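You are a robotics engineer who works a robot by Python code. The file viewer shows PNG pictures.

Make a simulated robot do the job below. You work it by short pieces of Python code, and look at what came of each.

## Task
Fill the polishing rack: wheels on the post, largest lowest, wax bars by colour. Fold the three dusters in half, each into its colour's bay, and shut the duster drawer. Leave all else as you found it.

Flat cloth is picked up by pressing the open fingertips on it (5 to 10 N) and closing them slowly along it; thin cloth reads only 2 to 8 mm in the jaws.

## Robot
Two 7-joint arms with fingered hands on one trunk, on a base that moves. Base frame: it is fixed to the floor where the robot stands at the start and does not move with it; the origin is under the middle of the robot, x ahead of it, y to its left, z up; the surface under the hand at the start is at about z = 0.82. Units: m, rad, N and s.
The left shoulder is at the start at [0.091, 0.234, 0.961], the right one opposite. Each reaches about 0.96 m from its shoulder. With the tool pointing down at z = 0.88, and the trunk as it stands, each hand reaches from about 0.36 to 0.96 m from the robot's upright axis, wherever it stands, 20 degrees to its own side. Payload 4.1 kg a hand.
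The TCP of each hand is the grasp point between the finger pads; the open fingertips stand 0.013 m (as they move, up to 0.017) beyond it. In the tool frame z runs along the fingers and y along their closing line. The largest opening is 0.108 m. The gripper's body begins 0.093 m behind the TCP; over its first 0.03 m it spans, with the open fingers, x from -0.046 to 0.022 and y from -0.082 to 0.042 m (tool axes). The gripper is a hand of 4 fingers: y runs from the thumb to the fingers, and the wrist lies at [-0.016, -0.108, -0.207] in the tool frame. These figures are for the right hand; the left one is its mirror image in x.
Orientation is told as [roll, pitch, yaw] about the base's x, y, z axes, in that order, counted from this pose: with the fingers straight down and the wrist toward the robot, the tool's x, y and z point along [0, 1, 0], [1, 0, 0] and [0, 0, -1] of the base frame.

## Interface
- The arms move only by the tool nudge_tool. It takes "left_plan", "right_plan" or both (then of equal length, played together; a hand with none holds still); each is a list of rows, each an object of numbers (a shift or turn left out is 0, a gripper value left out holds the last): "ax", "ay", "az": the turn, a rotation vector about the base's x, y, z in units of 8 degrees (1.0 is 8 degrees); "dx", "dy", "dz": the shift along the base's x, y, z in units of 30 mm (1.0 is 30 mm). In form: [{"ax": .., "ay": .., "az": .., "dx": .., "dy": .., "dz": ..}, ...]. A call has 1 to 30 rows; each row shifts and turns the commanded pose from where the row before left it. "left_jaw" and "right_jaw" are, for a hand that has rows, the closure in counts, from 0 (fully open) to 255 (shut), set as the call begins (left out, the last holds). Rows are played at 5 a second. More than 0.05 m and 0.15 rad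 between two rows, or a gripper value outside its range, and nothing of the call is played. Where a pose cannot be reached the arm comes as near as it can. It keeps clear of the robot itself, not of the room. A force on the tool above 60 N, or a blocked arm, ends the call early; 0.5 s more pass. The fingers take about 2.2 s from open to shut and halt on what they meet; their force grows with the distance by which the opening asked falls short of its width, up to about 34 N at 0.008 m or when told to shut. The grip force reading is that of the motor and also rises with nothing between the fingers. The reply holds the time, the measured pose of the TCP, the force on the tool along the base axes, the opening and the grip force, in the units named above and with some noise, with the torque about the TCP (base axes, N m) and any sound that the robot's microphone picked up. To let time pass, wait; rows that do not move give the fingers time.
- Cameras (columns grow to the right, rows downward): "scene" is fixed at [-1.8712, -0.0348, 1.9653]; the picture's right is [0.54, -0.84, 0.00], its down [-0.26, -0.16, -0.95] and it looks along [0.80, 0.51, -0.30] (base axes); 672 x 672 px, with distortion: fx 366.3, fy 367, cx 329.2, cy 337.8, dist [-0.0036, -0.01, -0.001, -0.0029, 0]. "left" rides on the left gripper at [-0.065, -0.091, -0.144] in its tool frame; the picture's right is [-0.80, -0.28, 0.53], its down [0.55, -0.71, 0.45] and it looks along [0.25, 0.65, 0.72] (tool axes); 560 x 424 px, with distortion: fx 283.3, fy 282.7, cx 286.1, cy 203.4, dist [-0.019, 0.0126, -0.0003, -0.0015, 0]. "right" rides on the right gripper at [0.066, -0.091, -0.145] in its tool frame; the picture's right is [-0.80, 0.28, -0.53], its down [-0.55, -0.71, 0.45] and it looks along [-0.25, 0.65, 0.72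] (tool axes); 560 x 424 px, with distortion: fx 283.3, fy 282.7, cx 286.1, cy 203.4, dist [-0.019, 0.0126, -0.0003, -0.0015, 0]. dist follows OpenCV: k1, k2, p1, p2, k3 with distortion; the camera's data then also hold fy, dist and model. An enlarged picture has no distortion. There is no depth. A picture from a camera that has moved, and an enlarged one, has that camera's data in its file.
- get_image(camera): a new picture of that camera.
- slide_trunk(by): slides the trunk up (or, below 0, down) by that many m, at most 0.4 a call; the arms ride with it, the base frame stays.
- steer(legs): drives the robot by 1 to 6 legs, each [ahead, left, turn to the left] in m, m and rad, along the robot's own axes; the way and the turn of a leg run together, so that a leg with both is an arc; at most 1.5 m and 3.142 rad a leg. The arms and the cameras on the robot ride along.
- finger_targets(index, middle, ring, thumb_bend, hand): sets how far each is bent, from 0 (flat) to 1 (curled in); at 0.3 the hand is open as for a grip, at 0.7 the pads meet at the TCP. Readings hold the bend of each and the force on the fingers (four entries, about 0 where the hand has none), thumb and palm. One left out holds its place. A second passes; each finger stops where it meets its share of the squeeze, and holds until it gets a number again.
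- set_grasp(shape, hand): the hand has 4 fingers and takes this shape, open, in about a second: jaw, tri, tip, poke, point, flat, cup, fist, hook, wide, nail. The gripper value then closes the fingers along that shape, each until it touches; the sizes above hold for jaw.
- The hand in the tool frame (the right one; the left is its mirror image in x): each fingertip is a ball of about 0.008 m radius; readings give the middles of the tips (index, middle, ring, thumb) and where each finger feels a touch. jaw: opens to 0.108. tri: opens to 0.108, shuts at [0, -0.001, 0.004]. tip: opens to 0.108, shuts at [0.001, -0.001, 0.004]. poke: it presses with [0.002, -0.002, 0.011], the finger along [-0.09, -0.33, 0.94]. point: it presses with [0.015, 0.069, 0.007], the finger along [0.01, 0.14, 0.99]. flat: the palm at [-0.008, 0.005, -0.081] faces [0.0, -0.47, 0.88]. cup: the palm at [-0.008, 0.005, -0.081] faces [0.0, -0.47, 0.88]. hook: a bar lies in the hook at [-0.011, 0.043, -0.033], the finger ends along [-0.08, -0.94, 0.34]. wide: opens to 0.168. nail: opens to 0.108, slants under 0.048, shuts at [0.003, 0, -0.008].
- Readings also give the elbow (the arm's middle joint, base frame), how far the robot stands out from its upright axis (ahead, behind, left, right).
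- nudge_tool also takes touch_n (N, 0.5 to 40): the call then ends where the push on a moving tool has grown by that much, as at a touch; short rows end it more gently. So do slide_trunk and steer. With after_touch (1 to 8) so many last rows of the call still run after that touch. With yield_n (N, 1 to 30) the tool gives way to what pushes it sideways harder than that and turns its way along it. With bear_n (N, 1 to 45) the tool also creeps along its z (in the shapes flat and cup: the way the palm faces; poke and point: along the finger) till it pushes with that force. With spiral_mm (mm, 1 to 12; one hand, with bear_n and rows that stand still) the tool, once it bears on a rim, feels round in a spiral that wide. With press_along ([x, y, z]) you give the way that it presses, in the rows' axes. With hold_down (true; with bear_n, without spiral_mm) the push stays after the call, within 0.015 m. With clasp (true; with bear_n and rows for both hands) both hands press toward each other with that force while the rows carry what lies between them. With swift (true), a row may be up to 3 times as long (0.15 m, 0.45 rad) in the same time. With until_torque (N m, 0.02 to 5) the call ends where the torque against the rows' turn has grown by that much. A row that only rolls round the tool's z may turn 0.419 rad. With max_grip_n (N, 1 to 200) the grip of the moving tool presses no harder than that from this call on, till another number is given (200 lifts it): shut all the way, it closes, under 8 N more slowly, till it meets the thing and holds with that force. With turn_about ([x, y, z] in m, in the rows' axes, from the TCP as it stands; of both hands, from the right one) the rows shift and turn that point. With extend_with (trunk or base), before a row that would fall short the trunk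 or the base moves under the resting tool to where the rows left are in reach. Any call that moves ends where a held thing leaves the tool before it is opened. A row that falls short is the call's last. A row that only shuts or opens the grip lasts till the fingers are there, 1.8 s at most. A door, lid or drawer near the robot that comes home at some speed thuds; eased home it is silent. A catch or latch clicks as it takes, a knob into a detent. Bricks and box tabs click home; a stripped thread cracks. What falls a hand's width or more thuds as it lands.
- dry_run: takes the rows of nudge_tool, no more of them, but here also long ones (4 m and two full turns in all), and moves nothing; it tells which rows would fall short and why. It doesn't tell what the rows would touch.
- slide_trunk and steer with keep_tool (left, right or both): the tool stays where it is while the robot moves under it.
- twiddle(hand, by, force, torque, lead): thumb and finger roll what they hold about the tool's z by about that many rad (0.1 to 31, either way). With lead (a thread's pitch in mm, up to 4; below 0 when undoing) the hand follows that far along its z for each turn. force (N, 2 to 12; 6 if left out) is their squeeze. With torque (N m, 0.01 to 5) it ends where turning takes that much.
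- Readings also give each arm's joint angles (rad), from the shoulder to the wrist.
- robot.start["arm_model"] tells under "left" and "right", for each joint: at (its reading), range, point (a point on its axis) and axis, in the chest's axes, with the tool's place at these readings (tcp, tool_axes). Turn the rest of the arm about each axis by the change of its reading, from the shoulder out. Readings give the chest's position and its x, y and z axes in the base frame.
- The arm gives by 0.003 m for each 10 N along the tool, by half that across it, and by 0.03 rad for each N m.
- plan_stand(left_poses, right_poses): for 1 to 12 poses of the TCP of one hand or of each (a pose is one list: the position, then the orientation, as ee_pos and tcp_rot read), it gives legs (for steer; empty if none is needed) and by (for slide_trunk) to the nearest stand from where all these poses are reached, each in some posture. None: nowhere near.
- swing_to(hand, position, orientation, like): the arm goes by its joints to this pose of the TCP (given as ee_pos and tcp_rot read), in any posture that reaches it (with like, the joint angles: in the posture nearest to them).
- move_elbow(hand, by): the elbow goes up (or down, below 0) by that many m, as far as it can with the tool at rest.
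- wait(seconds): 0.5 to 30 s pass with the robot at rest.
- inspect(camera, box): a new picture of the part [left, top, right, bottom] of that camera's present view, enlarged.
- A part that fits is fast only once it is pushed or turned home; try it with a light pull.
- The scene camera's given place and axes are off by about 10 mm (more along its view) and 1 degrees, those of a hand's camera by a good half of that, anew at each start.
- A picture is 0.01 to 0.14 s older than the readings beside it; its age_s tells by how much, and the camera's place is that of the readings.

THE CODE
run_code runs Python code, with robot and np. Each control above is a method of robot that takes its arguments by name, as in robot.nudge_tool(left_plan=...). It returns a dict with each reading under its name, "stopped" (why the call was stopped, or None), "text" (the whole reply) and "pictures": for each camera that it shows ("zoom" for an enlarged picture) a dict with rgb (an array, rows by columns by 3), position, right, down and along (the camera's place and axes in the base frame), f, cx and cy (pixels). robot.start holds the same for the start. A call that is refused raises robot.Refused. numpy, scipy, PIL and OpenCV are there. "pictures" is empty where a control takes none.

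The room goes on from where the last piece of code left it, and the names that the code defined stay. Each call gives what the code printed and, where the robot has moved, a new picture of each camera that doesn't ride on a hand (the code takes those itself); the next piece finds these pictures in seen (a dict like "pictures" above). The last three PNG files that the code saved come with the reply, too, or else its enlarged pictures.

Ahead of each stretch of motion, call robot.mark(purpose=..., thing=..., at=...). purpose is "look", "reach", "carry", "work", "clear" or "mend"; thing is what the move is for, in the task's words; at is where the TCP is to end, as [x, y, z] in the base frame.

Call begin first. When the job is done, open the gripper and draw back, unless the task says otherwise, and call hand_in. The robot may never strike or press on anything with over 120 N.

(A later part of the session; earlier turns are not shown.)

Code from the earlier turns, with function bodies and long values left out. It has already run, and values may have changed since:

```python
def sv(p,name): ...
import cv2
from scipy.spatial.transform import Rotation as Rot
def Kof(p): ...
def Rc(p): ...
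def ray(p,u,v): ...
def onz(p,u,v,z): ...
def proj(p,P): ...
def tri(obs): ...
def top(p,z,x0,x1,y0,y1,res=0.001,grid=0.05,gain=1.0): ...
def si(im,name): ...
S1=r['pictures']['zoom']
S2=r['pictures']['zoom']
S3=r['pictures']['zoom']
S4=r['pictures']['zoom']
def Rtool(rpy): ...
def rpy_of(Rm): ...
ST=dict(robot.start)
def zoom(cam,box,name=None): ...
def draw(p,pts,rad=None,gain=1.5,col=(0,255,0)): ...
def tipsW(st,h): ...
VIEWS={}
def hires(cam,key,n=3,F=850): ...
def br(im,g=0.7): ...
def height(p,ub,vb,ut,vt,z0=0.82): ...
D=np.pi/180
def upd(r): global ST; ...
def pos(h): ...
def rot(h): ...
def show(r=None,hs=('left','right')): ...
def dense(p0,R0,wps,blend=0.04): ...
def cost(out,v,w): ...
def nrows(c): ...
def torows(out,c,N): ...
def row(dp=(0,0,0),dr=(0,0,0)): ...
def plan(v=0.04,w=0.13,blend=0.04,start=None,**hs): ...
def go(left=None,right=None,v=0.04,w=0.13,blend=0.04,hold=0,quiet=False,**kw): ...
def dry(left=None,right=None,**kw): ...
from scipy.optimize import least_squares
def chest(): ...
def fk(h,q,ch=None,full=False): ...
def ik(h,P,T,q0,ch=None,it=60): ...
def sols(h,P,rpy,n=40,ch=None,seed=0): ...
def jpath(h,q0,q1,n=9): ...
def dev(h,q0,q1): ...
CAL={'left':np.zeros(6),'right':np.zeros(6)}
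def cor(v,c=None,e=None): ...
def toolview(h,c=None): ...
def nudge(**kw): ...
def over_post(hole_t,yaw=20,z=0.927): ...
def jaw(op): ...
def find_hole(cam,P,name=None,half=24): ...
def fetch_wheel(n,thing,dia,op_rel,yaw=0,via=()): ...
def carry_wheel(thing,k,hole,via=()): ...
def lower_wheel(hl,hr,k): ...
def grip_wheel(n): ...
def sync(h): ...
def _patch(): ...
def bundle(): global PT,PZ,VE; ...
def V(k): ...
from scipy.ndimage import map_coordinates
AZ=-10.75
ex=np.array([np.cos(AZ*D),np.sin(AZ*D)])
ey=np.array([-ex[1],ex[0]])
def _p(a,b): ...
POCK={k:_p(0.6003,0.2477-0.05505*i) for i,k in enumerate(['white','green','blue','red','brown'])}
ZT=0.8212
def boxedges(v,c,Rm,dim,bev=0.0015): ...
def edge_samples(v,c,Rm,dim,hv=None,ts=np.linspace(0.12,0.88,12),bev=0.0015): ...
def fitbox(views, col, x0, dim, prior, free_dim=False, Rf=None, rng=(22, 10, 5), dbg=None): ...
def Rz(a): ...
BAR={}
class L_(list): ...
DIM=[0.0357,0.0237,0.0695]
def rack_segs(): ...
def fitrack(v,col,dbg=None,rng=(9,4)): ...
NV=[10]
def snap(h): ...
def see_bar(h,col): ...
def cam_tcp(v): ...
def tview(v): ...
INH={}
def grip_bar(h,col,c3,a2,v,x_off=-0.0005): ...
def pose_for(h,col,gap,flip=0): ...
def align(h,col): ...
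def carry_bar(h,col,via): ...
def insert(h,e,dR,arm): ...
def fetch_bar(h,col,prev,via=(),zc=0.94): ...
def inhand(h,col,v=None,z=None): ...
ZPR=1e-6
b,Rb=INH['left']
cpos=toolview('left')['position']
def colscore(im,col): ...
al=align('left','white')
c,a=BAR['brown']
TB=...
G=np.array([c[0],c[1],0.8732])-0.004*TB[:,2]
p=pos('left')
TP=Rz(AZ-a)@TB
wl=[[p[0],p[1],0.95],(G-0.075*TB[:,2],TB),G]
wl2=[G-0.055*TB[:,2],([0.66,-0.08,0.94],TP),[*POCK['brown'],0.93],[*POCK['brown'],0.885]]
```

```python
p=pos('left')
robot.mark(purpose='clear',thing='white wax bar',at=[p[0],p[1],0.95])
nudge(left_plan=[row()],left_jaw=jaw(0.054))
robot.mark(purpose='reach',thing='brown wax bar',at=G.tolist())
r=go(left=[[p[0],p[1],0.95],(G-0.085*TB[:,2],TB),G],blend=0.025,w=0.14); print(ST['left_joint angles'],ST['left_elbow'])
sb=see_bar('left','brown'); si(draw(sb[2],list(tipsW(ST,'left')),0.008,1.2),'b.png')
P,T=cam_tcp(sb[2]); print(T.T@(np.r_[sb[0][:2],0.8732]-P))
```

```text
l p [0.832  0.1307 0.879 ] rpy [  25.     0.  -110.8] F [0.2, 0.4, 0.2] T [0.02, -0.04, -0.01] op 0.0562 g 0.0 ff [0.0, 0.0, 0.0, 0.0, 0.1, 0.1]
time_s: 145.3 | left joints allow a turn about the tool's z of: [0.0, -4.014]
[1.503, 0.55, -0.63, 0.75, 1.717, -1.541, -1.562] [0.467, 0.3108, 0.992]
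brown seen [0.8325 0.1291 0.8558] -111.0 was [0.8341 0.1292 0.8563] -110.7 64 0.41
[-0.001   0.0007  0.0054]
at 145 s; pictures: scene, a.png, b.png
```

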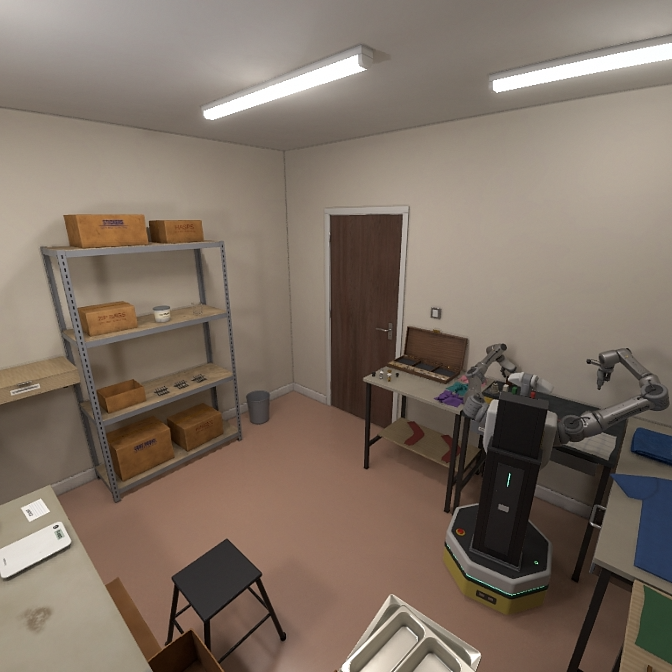

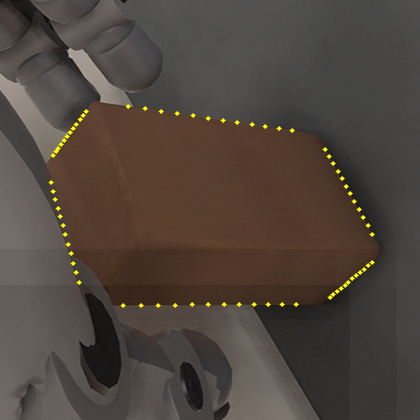

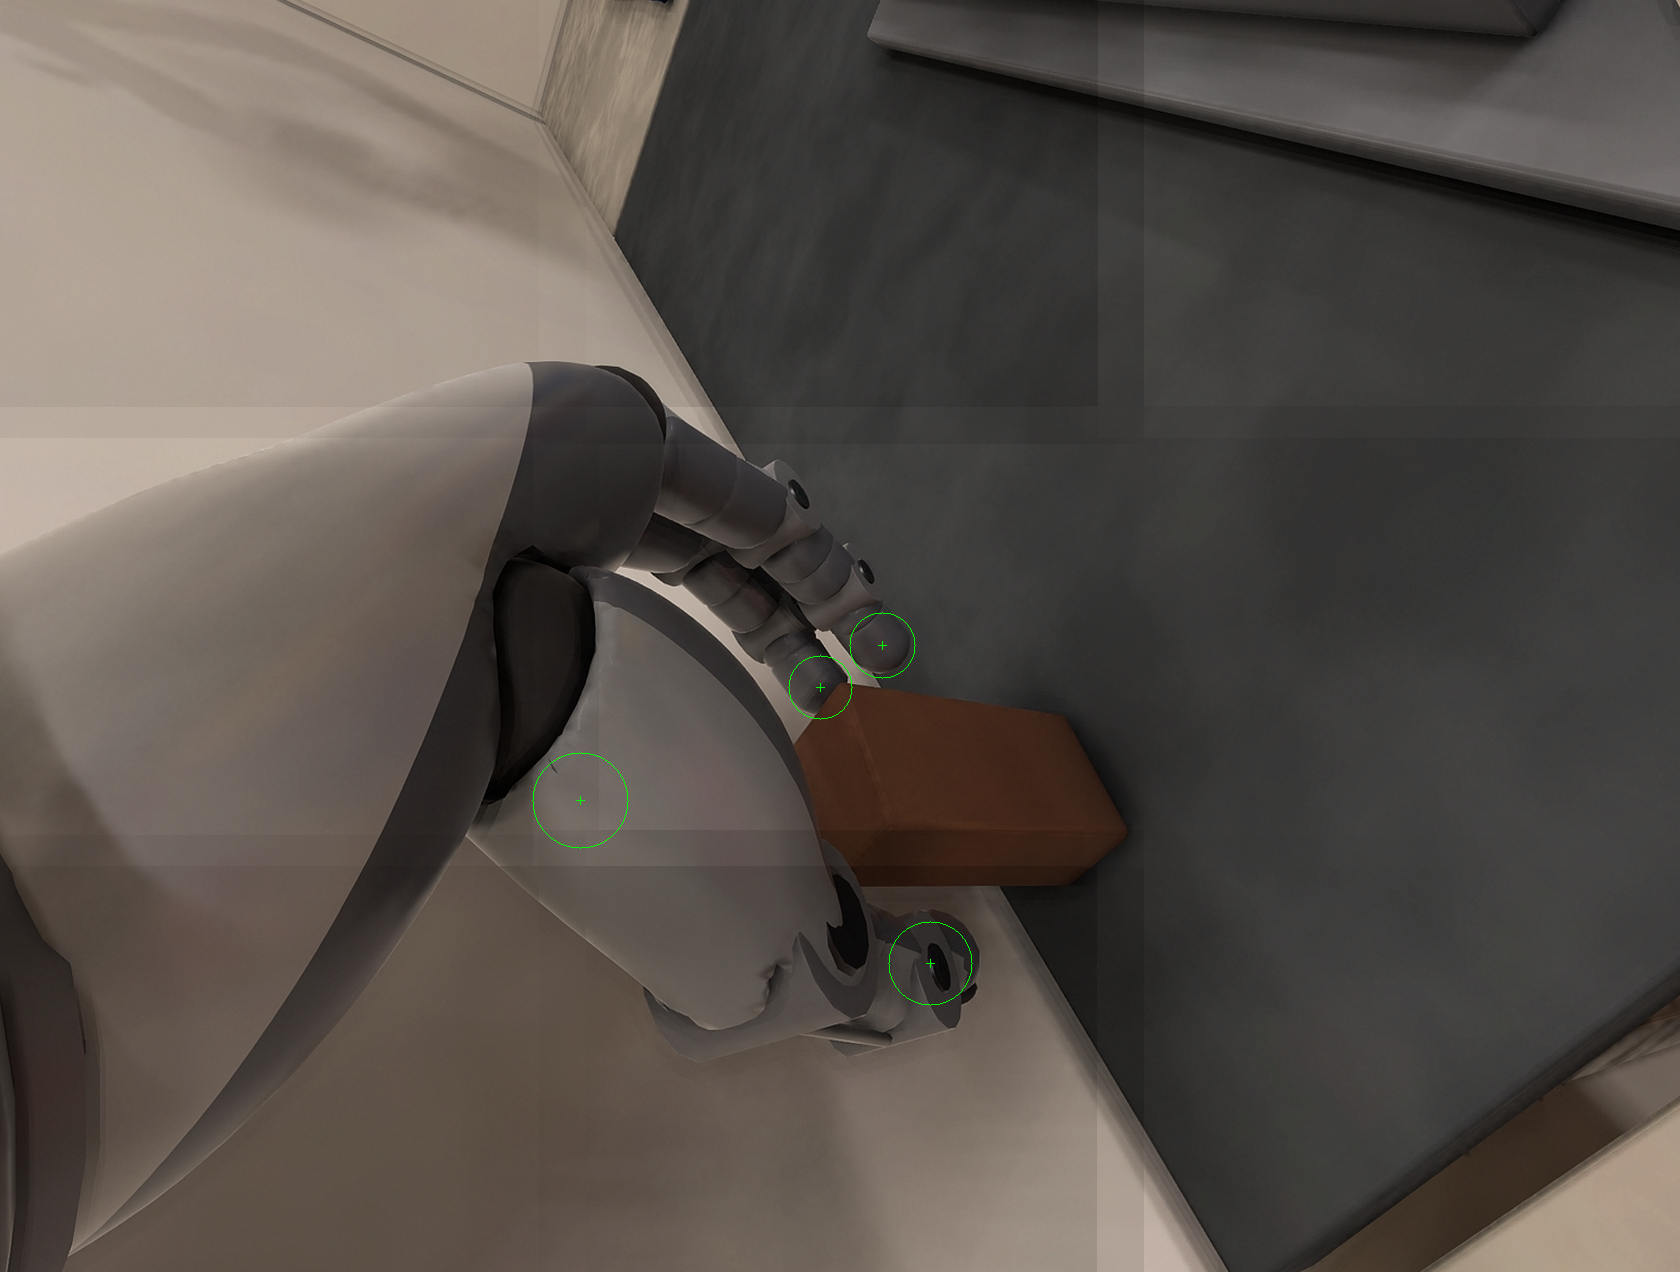

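```python
_cs=colscore
def colscore(im,col):
    s=_cs(im,col)
    if col=='brown':
        m=np.zeros(s.shape,'uint8'); cv2.fillPoly(m,[np.array([[740,735],[805,745],[870,860],[940,860],[940,1000],[740,1000]])],1); s[m>0]=np.nan
    return s
dbg=L_(); c3,Rm,dim,n,m=fitbox([sb[2]],'brown',[*sb[0][:2],ZT+0.0348],DIM,[0.003,0.003,0.0005,1e-4,1e-4,0.05],False,Rz(sb[1]),rng=(10,6,3),dbg=dbg); a2=np.arctan2(Rm[1,0],Rm[0,0])/D; print(c3,a2,n,m)
P,T=cam_tcp(sb[2]); INH['left']=(T.T@(c3-P),T.T@Rz(a2)); print(INH['left'][0])
r=nudge(left_plan=[row()],left_jaw=255,max_grip_n=20); show(None,['left']); print(ST['left_fingertips'])
v=inhand('left','brown')
if 0.024<ST['left_opening']<0.036:
    p=pos('left'); P,T=pose_for('left','brown',0.005)
    al=carry_bar('left','brown',[p+[-0.003,0,0.025],p+[-0.035,-0.005,0.055],([0.665,-0.085,0.94],T)])
```

```text
[0.8325 0.1292 0.856 ] -110.76102778943805 55 0.005033369395896672
[-0.0083  0.0006  0.0209]
l p [0.8319 0.1308 0.879 ] rpy [  25.     0.  -110.8] F [0.9, -0.2, -0.6] T [-0.01, 0.01, 0.02] op 0.0292 g 19.8 ff [10.3, 8.6, 0.1, 0.0, 18.9, 0.0]
[[-0.0095, 0.0223, 0.0048], [0.0102, 0.0218, 0.0047], [0.0275, -0.0084, -0.0657], [0.0013, -0.0237, 0.003]]
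in hand [-0.008  -0.0001  0.0209] turn [-0.1  0.2 -0.3] bottom [-0.0227  0.      0.0525] 53 0.03
l p [ 0.5934 -0.0869  0.9158] rpy [ 25.    0.2 -11.2] F [-0.3, -0.2, -0.8] T [0.01, -0.02, 0.01] op 0.029 g 20.0 ff [10.3, 9.0, 0.1, 0.0, 19.2, 0.1]
time_s: 152.3 | left joints allow a turn about the tool's z of: [2.443, -1.047]
[1.888, 0.421, -1.333, 1.812, 1.22, -1.822, 1.37]
in hand [-0.0087 -0.0007  0.0209] turn [ 0.1 -1.   1.5] bottom [-0.0238 -0.001   0.0522] 52 0.06
rack [ 0.8 -0.7  1.  -1.7] 98 0.56 | to go (ex,ey,z) mm [ 3.08  1.27 -3.33] turn [ 0.66 -0.86  1.38]
at 152 s; pictures: scene, a.png, b.png
```

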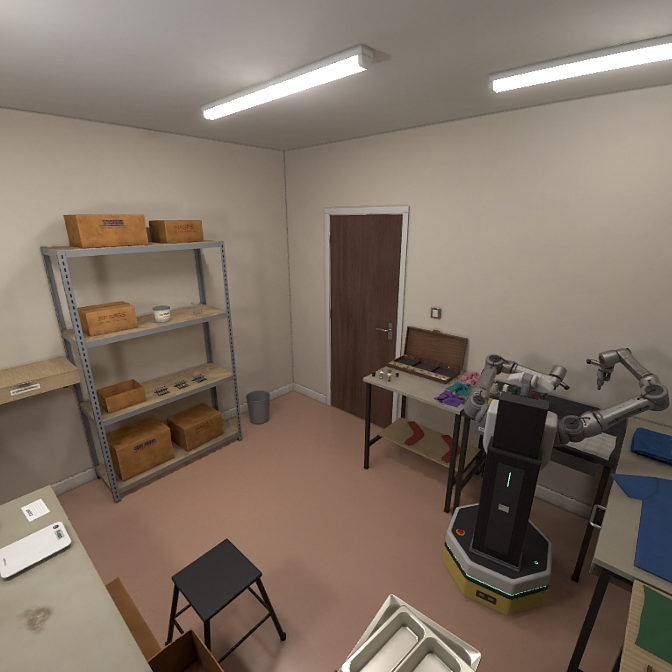

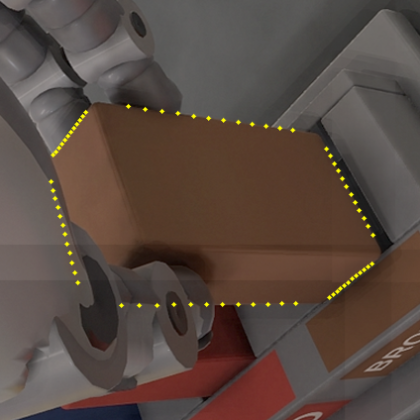

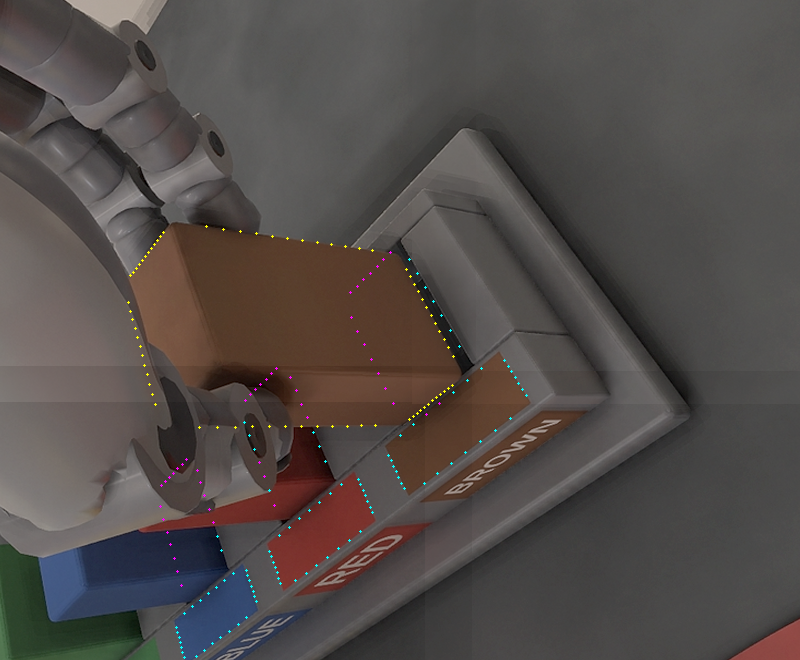

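```python
ks=[k for k in VIEWS if k[0]=='L'][-2:]; print(ks)
ims=[]
for k in ks:
    im=cv2.resize(br(VIEWS[k]['rgb'],0.6)[650:920,780:1170],None,fx=3,fy=3,interpolation=cv2.INTER_CUBIC)
    S,_,_=edge_samples(toolview('left'),*INH['left'],DIM)
    for q in (S-[780,650]+0.5)*3-0.5: cv2.circle(im,tuple(int(round(t)) for t in q),2,(255,255,0),-1)
    ims.append(im)
si(ims[0],'a.png'); si(ims[1],'b.png')
```

```text
['L27', 'L28']
at 152 s; pictures: a.png, b.png
```

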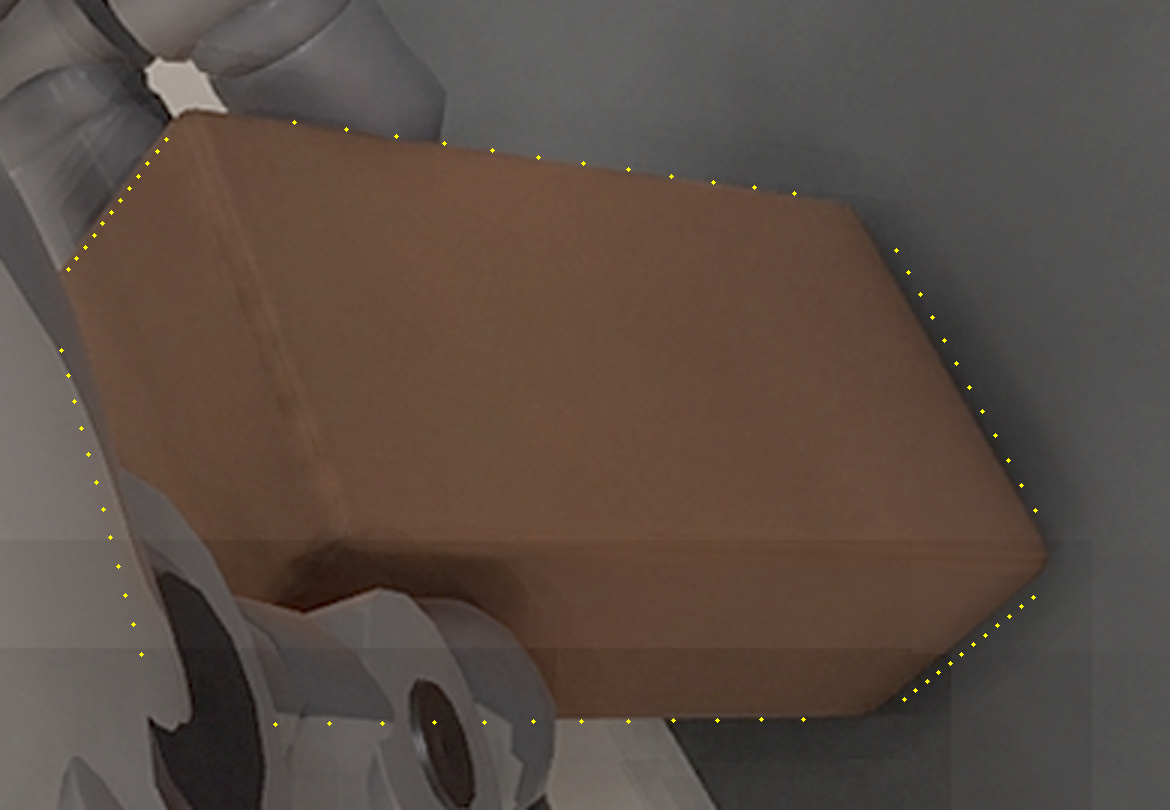

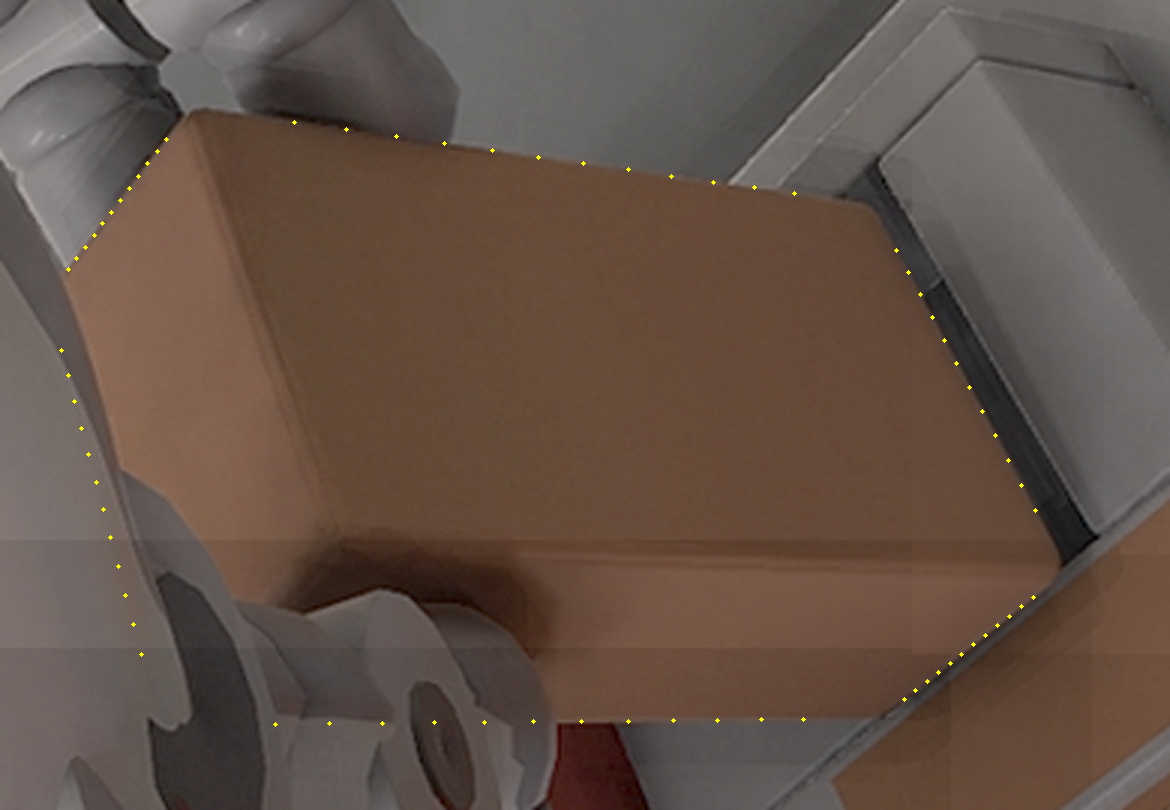

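```python
ZPR=0.002
al=align('left','brown'); al=align('left','brown')
```

```text
in hand [-0.0088 -0.0008  0.0208] turn [ 0.   0.1 -0.2] bottom [-0.0238 -0.001   0.0521] 52 0.01
rack [ 0.8 -0.7  1.  -1.8] 98 0.56 | to go (ex,ey,z) mm [ 3.12  1.32 -3.42] turn [ 0.57 -0.78  1.23]
in hand [-0.0088 -0.0008  0.0207] turn [-0.1 -0.1  0. ] bottom [-0.0239 -0.0011  0.052 ] 52 0.03
rack [ 0.8 -0.7  1.  -2. ] 97 0.57 | to go (ex,ey,z) mm [ 3.14  1.44 -3.53] turn [ 0.72 -0.71  1.31]
at 152 s; pictures: a.png, b.png
```

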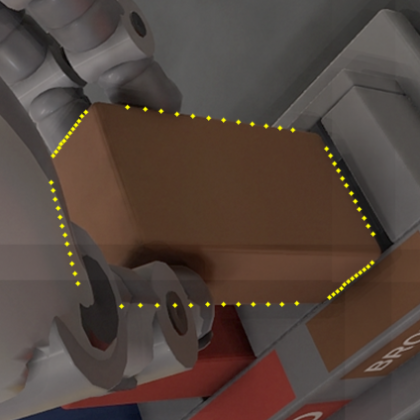

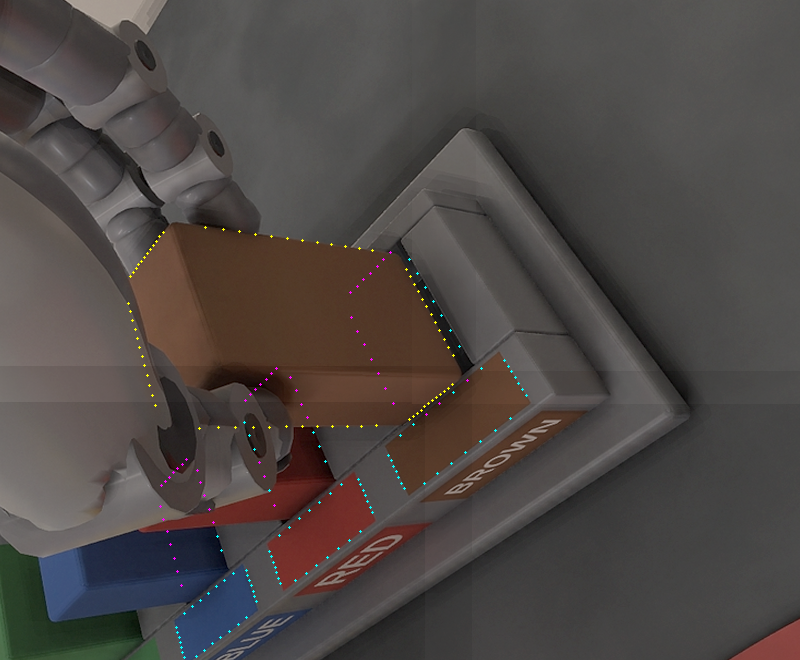

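```python
e,dR,arm=al; e=e+np.r_[0.00025*ex+0.0003*ey,-0.0004]
c=np.r_[e[:2],0]-np.cross(dR,arm)
rows=[row(c,dR),row([0,0,-0.001]),row([0,0,-0.002]),row([0,0,-0.002])]+[row([0,0,-0.004])]*7
z0=pos('left')[2]; r=nudge(left_plan=rows,touch_n=5); show(r,['left']); print('depth',z0-pos('left')[2]+e[2])
zoom('left',[230,190,470,370],'c.png')
```

```text
STOPPED stopped in row 11 (left hand): the force on the tool changed by as much as was asked; the commanded pose now lies on the row's line, as far along as the tool got
l p [ 0.5967 -0.0872  0.8907] rpy [25.7 -0.4 -9.7] F [-1.7, 1.1, 0.5] T [0.01, 0.01, 0.02] op 0.029 g 19.9 ff [9.9, 8.6, 0.0, 0.1, 19.5, 0.0]
time_s: 155.0 | left joints allow a turn about the tool's z of: [2.443, -1.047] | stopped in row 11 (left hand): the force on the tool changed by as much as was asked; the commanded pose now lies on the row's line, as far along as the tool got
depth 0.021169217681254304
at 155 s; pictures: scene, c.png
```

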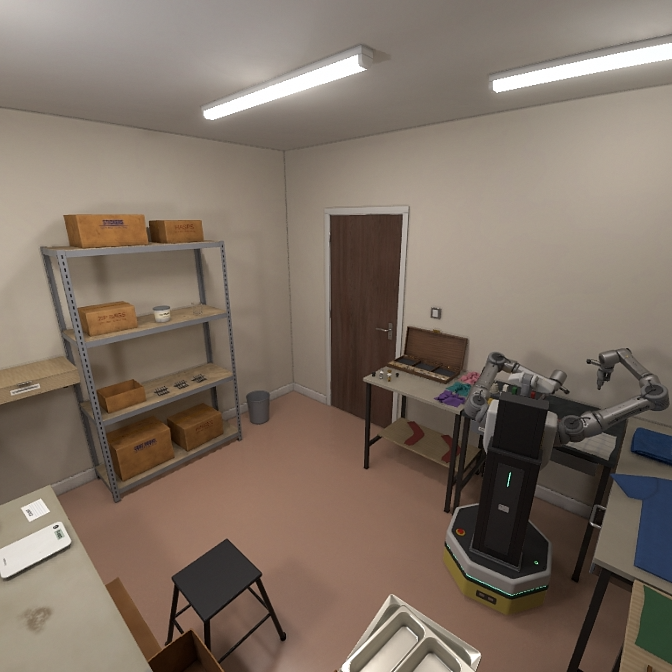

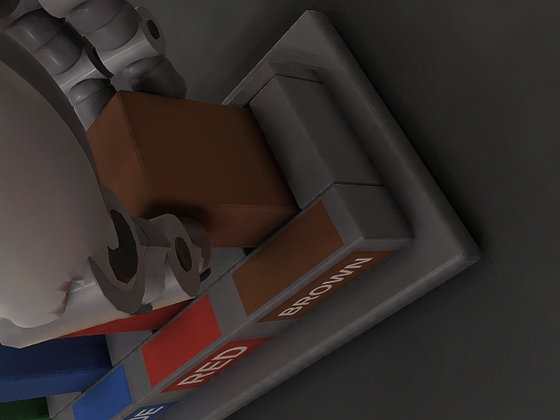

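```python
sobs=[(S3,(236,135),[0.6833,-0.2751,0.8332]),(S3,(341,162),[0.6745,-0.37,0.8332]),(S3,(351,222),[0.5325,-0.3705,0.8332]),(S3,(174,157),[0.592,-0.2185,0.8332]),(S2,(555,34),[0.7713,0.0816,0.8332]),(S2,(402,52),[0.6485,0.199,0.833]),(S2,(327,86),PT['yfl']),(S1,(211,157),[0.6485,0.199,0.9093])]
CAL['scene']=np.zeros(6)
def fs(c): return np.concatenate([(proj(cor(dict(p,cam='scene'),c),P)[0]-uv)/p['f']*4000/1.5 for p,uv,P in sobs]+[c/np.r_[0.01,0.01,0.015,0.02,0.02,0.02]])
s=least_squares(fs,np.zeros(6),x_scale=0.01); CAL['scene']=s.x; print(s.x,fs(s.x).round(1))
def SC(p): return cor(dict(p,cam='scene'))
full=SC(robot.get_image(camera='scene')['pictures']['scene'])
for n,p,u,v,z in [('fr',S3,471,466,ZT),('br',S3,545,191,ZT),('fl',S2,160,197,ZT),('white fr',S3,435,446,ZT)]:
    P=onz(SC(p),u,v,z); print(n,P,round(P[:2]@ex,3),round(P[:2]@ey,3))
for n,u,v,z in [('leg R tbl',460,572,0),('leg left',213,418,0),('leg ltable',195,425,0)]:
    P=onz(SC(S4),u,v,z); print(n,P,round(P[:2]@ex,3),round(P[:2]@ey,3))
si(top(full,0.0,-1.4,1.0,-1.2,1.2,res=0.003,grid=0.2),'a.png')
si(top(full,0.8,-1.4,1.0,-1.2,1.2,res=0.003,grid=0.2),'b.png')
p=zoom('scene',[330,440,672,672],'c.png'); S5=p
print(ST['stands out'])
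```

```text
[ 0.0007  0.0084  0.0106  0.004  -0.0096 -0.0045] [-0.9  0.4  0.6 -0.4 -0.  -0.2  0.3  0.5  0.8 -2.2 -1.3  0.5 -0.3 -2.   0.9  3.5  0.1  0.8  0.7  0.2 -0.5 -0.2]
fr [ 0.1378 -0.4343  0.8212] 0.216 -0.401
br [ 0.7394 -0.5514  0.8212] 0.829 -0.404
fl [0.2778 0.3303 0.8212] 0.211 0.376
white fr [ 0.155  -0.4111  0.8212] 0.229 -0.375
leg R tbl [ 0.1732 -0.4272  0.    ] 0.25 -0.387
leg left [ 0.4002  0.305  -0.    ] 0.336 0.374
leg ltable [0.3332 0.3509 0.    ] 0.262 0.407
[0.692, 0.289, 0.3, 0.613]
at 155 s; pictures: a.png, b.png, c.png
```

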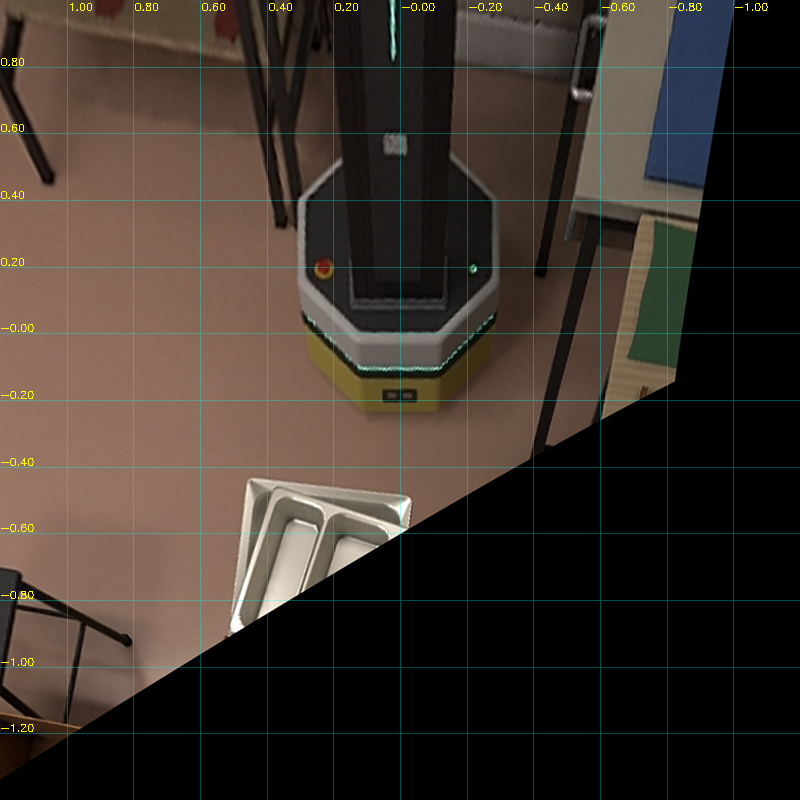

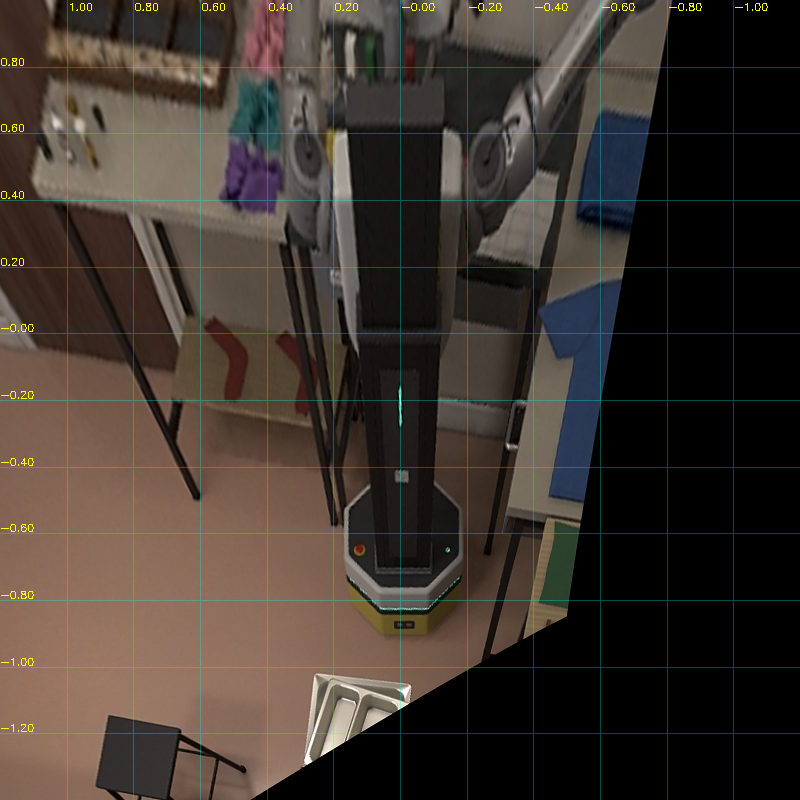

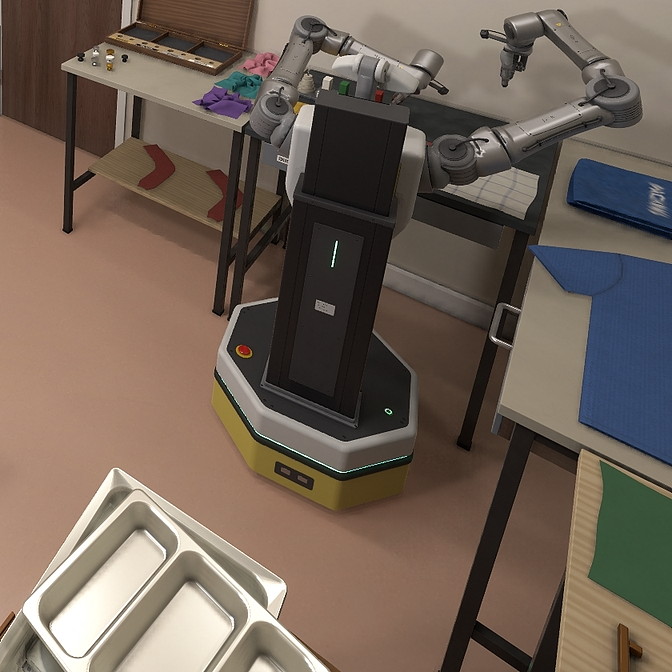

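```python
p=pos('left'); T=rot('left')
wl=[p+[0,-0.005,0.055],([0.56,-0.02,0.99],[10,0,-5]),([0.47,0.20,1.02],[0,0,0])]
wr=[([0.52,-0.27,1.02],[0,0,0])]
r=dry(left=wl,right=wr)
if 'every row' in r['text']:
    robot.mark(purpose='clear',thing='brown wax bar',at=[0.47,0.20,1.02])
    nudge(left_plan=[row()],left_jaw=jaw(0.056))
    r=go(left=wl,right=wr,blend=0.03); print(ST['left_joint angles'],ST['right_joint angles'])
    vl=snap('left'); KL1=NV[0]; vr=snap('right'); si(br(vl['rgb']),'a.png')
```

```text
11 every row is in reach
left fingertips at the last pose, as now bent (base frame): [[0.491, 0.191, 1.016], [0.492, 0.21, 1.016], [0.466, 0.228, 1.091], [0.445, 0.203, 1.017]]
right fingertips at the last pose, as now bent (base frame): [[0.558, -0.26, 1.016], [0.559, -0.279, 1.016], [0.513, -0.297, 1.081], [0.481, -0.274, 1.018]]
l p [0.4707 0.2019 1.0182] rpy [-0.   0.3  0.1] F [0.3, 0.2, 0.1] T [-0.02, 0.02, 0.0] op 0.0582 g 0.0 ff [0.1, 0.0, 0.0, 0.0, 0.1, 0.1]
r p [ 0.5198 -0.2696  1.0197] rpy [0.  0.2 0.1] F [-0.4, 0.1, -0.3] T [0.0, -0.03, 0.01] op 0.0611 g 0.0 ff [0.0, 0.1, 0.0, 0.1, 0.1, 0.1]
time_s: 159.5 | left joints allow a turn about the tool's z of: [4.014, -2.443] | right joints allow a turn about the tool's z of: [5.585, -0.524]
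[1.845, 1.449, -0.998, 2.445, 1.705, -1.6, 1.456] [2.244, 1.557, -1.691, 1.913, -1.41, 1.319, -2.337]
at 160 s; pictures: scene, a.png
```

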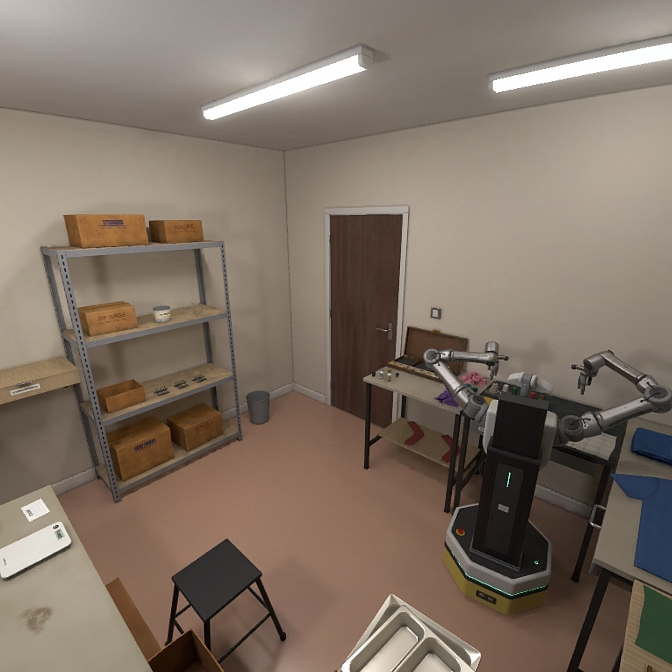

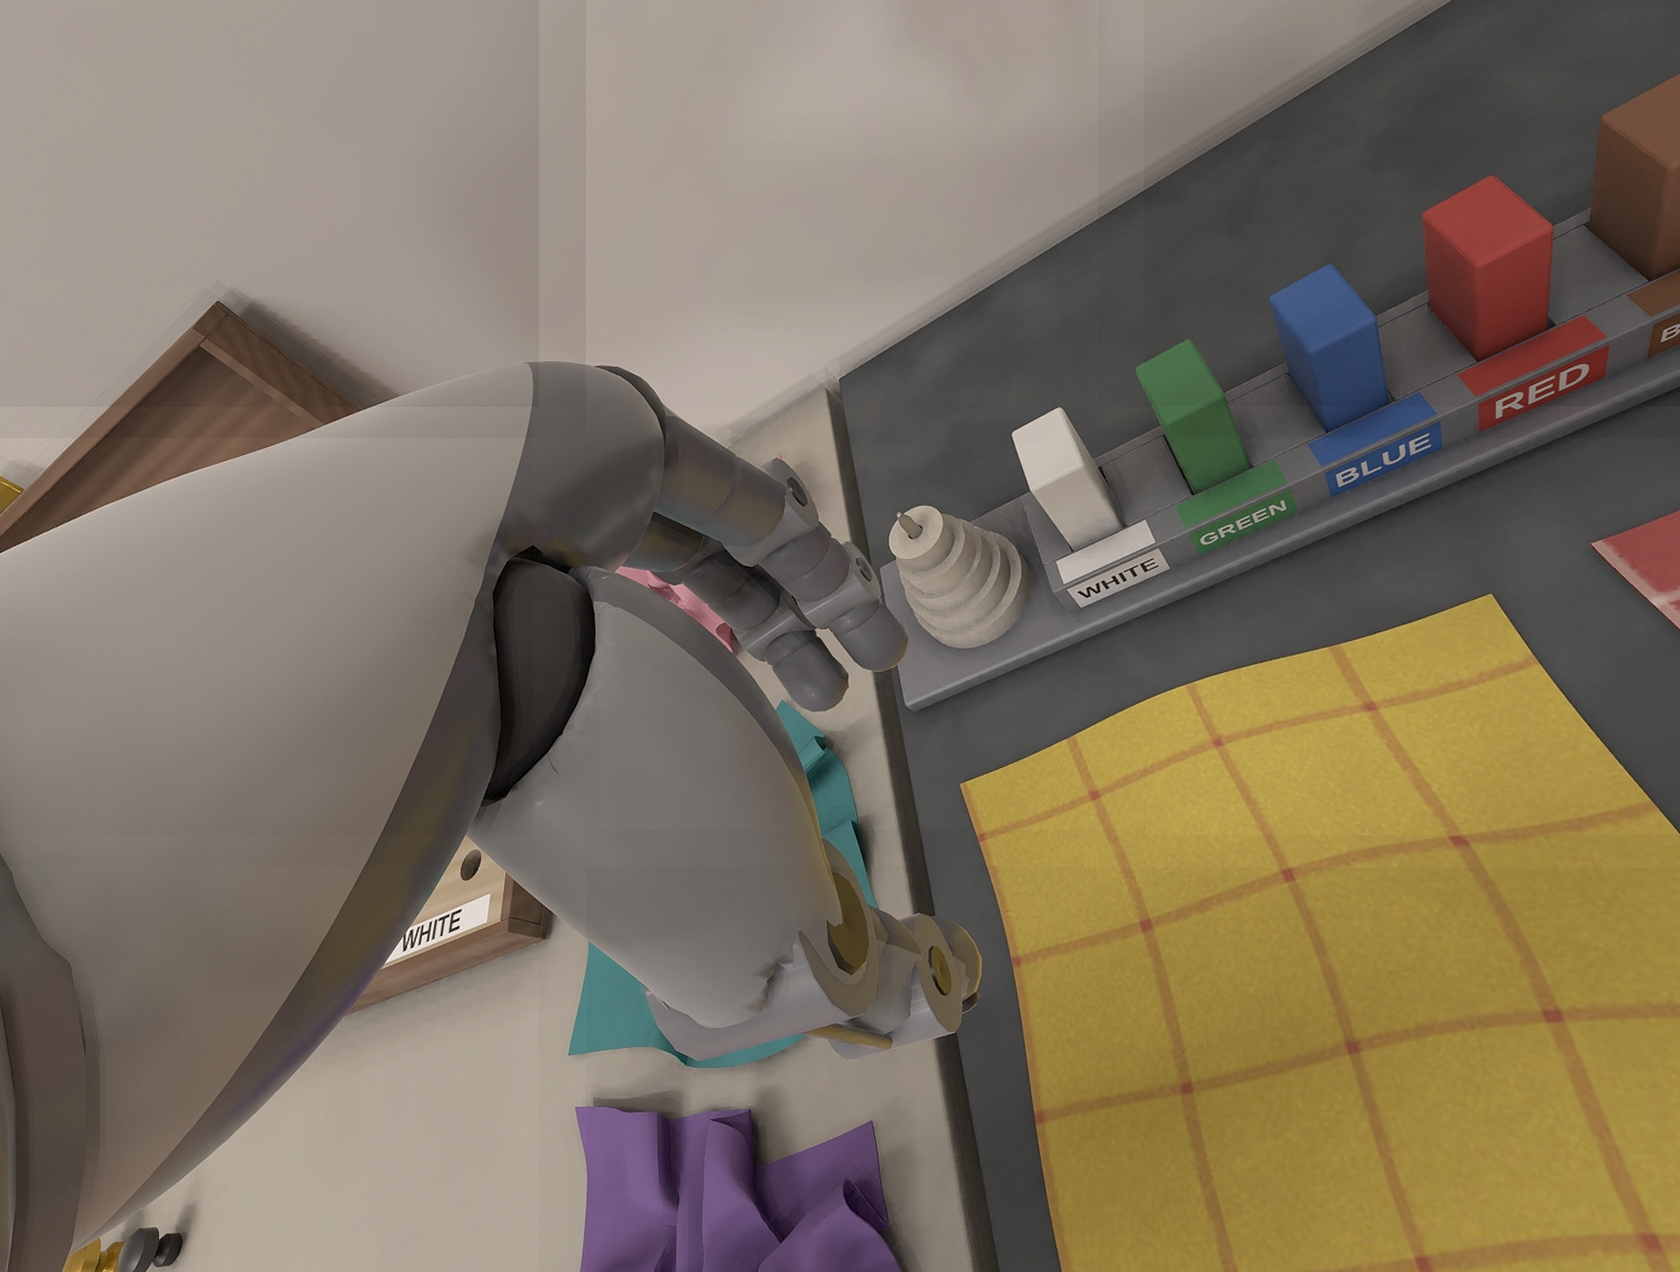

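```python
robot.mark(purpose='reach',thing='duster drawer',at=[0.175,0.17,1.02])
r=upd(robot.steer(legs=[[-0.33,0.031,AZ*D]])); 
for h in('left','right'): sync(h)
show(r); print(ST['robot x, y, heading'],ST['chest position'],ST['chest axes'])
vl=snap('left'); KL2=NV[0]; vr=snap('right'); si(br(vl['rgb']),'a.png'); si(br(vr['rgb']),'b.png')
```

```text
l p [0.166  0.1734 1.0196] rpy [ -0.    0.2 -10.3] F [-0.4, -0.5, 0.0] T [0.04, -0.02, 0.03] op 0.0582 g 0.0 ff [0.1, 0.0, 0.0, 0.0, 0.0, 0.1]
r p [ 0.1293 -0.298   1.0207] rpy [ -0.   -0.3 -10.3] F [-0.3, 0.2, 1.3] T [-0.03, -0.01, 0.02] op 0.0611 g 0.0 ff [0.0, 0.1, 0.0, 0.0, 0.0, 0.2]
time_s: 162.1
[-0.334, 0.0625, -0.179] [-0.3307, 0.0601, 0.9474] [[0.9835, -0.1812, -0.0023], [0.1812, 0.9835, 0.0003], [0.0022, -0.0007, 1.0]]
at 162 s; pictures: scene, a.png, b.png
```

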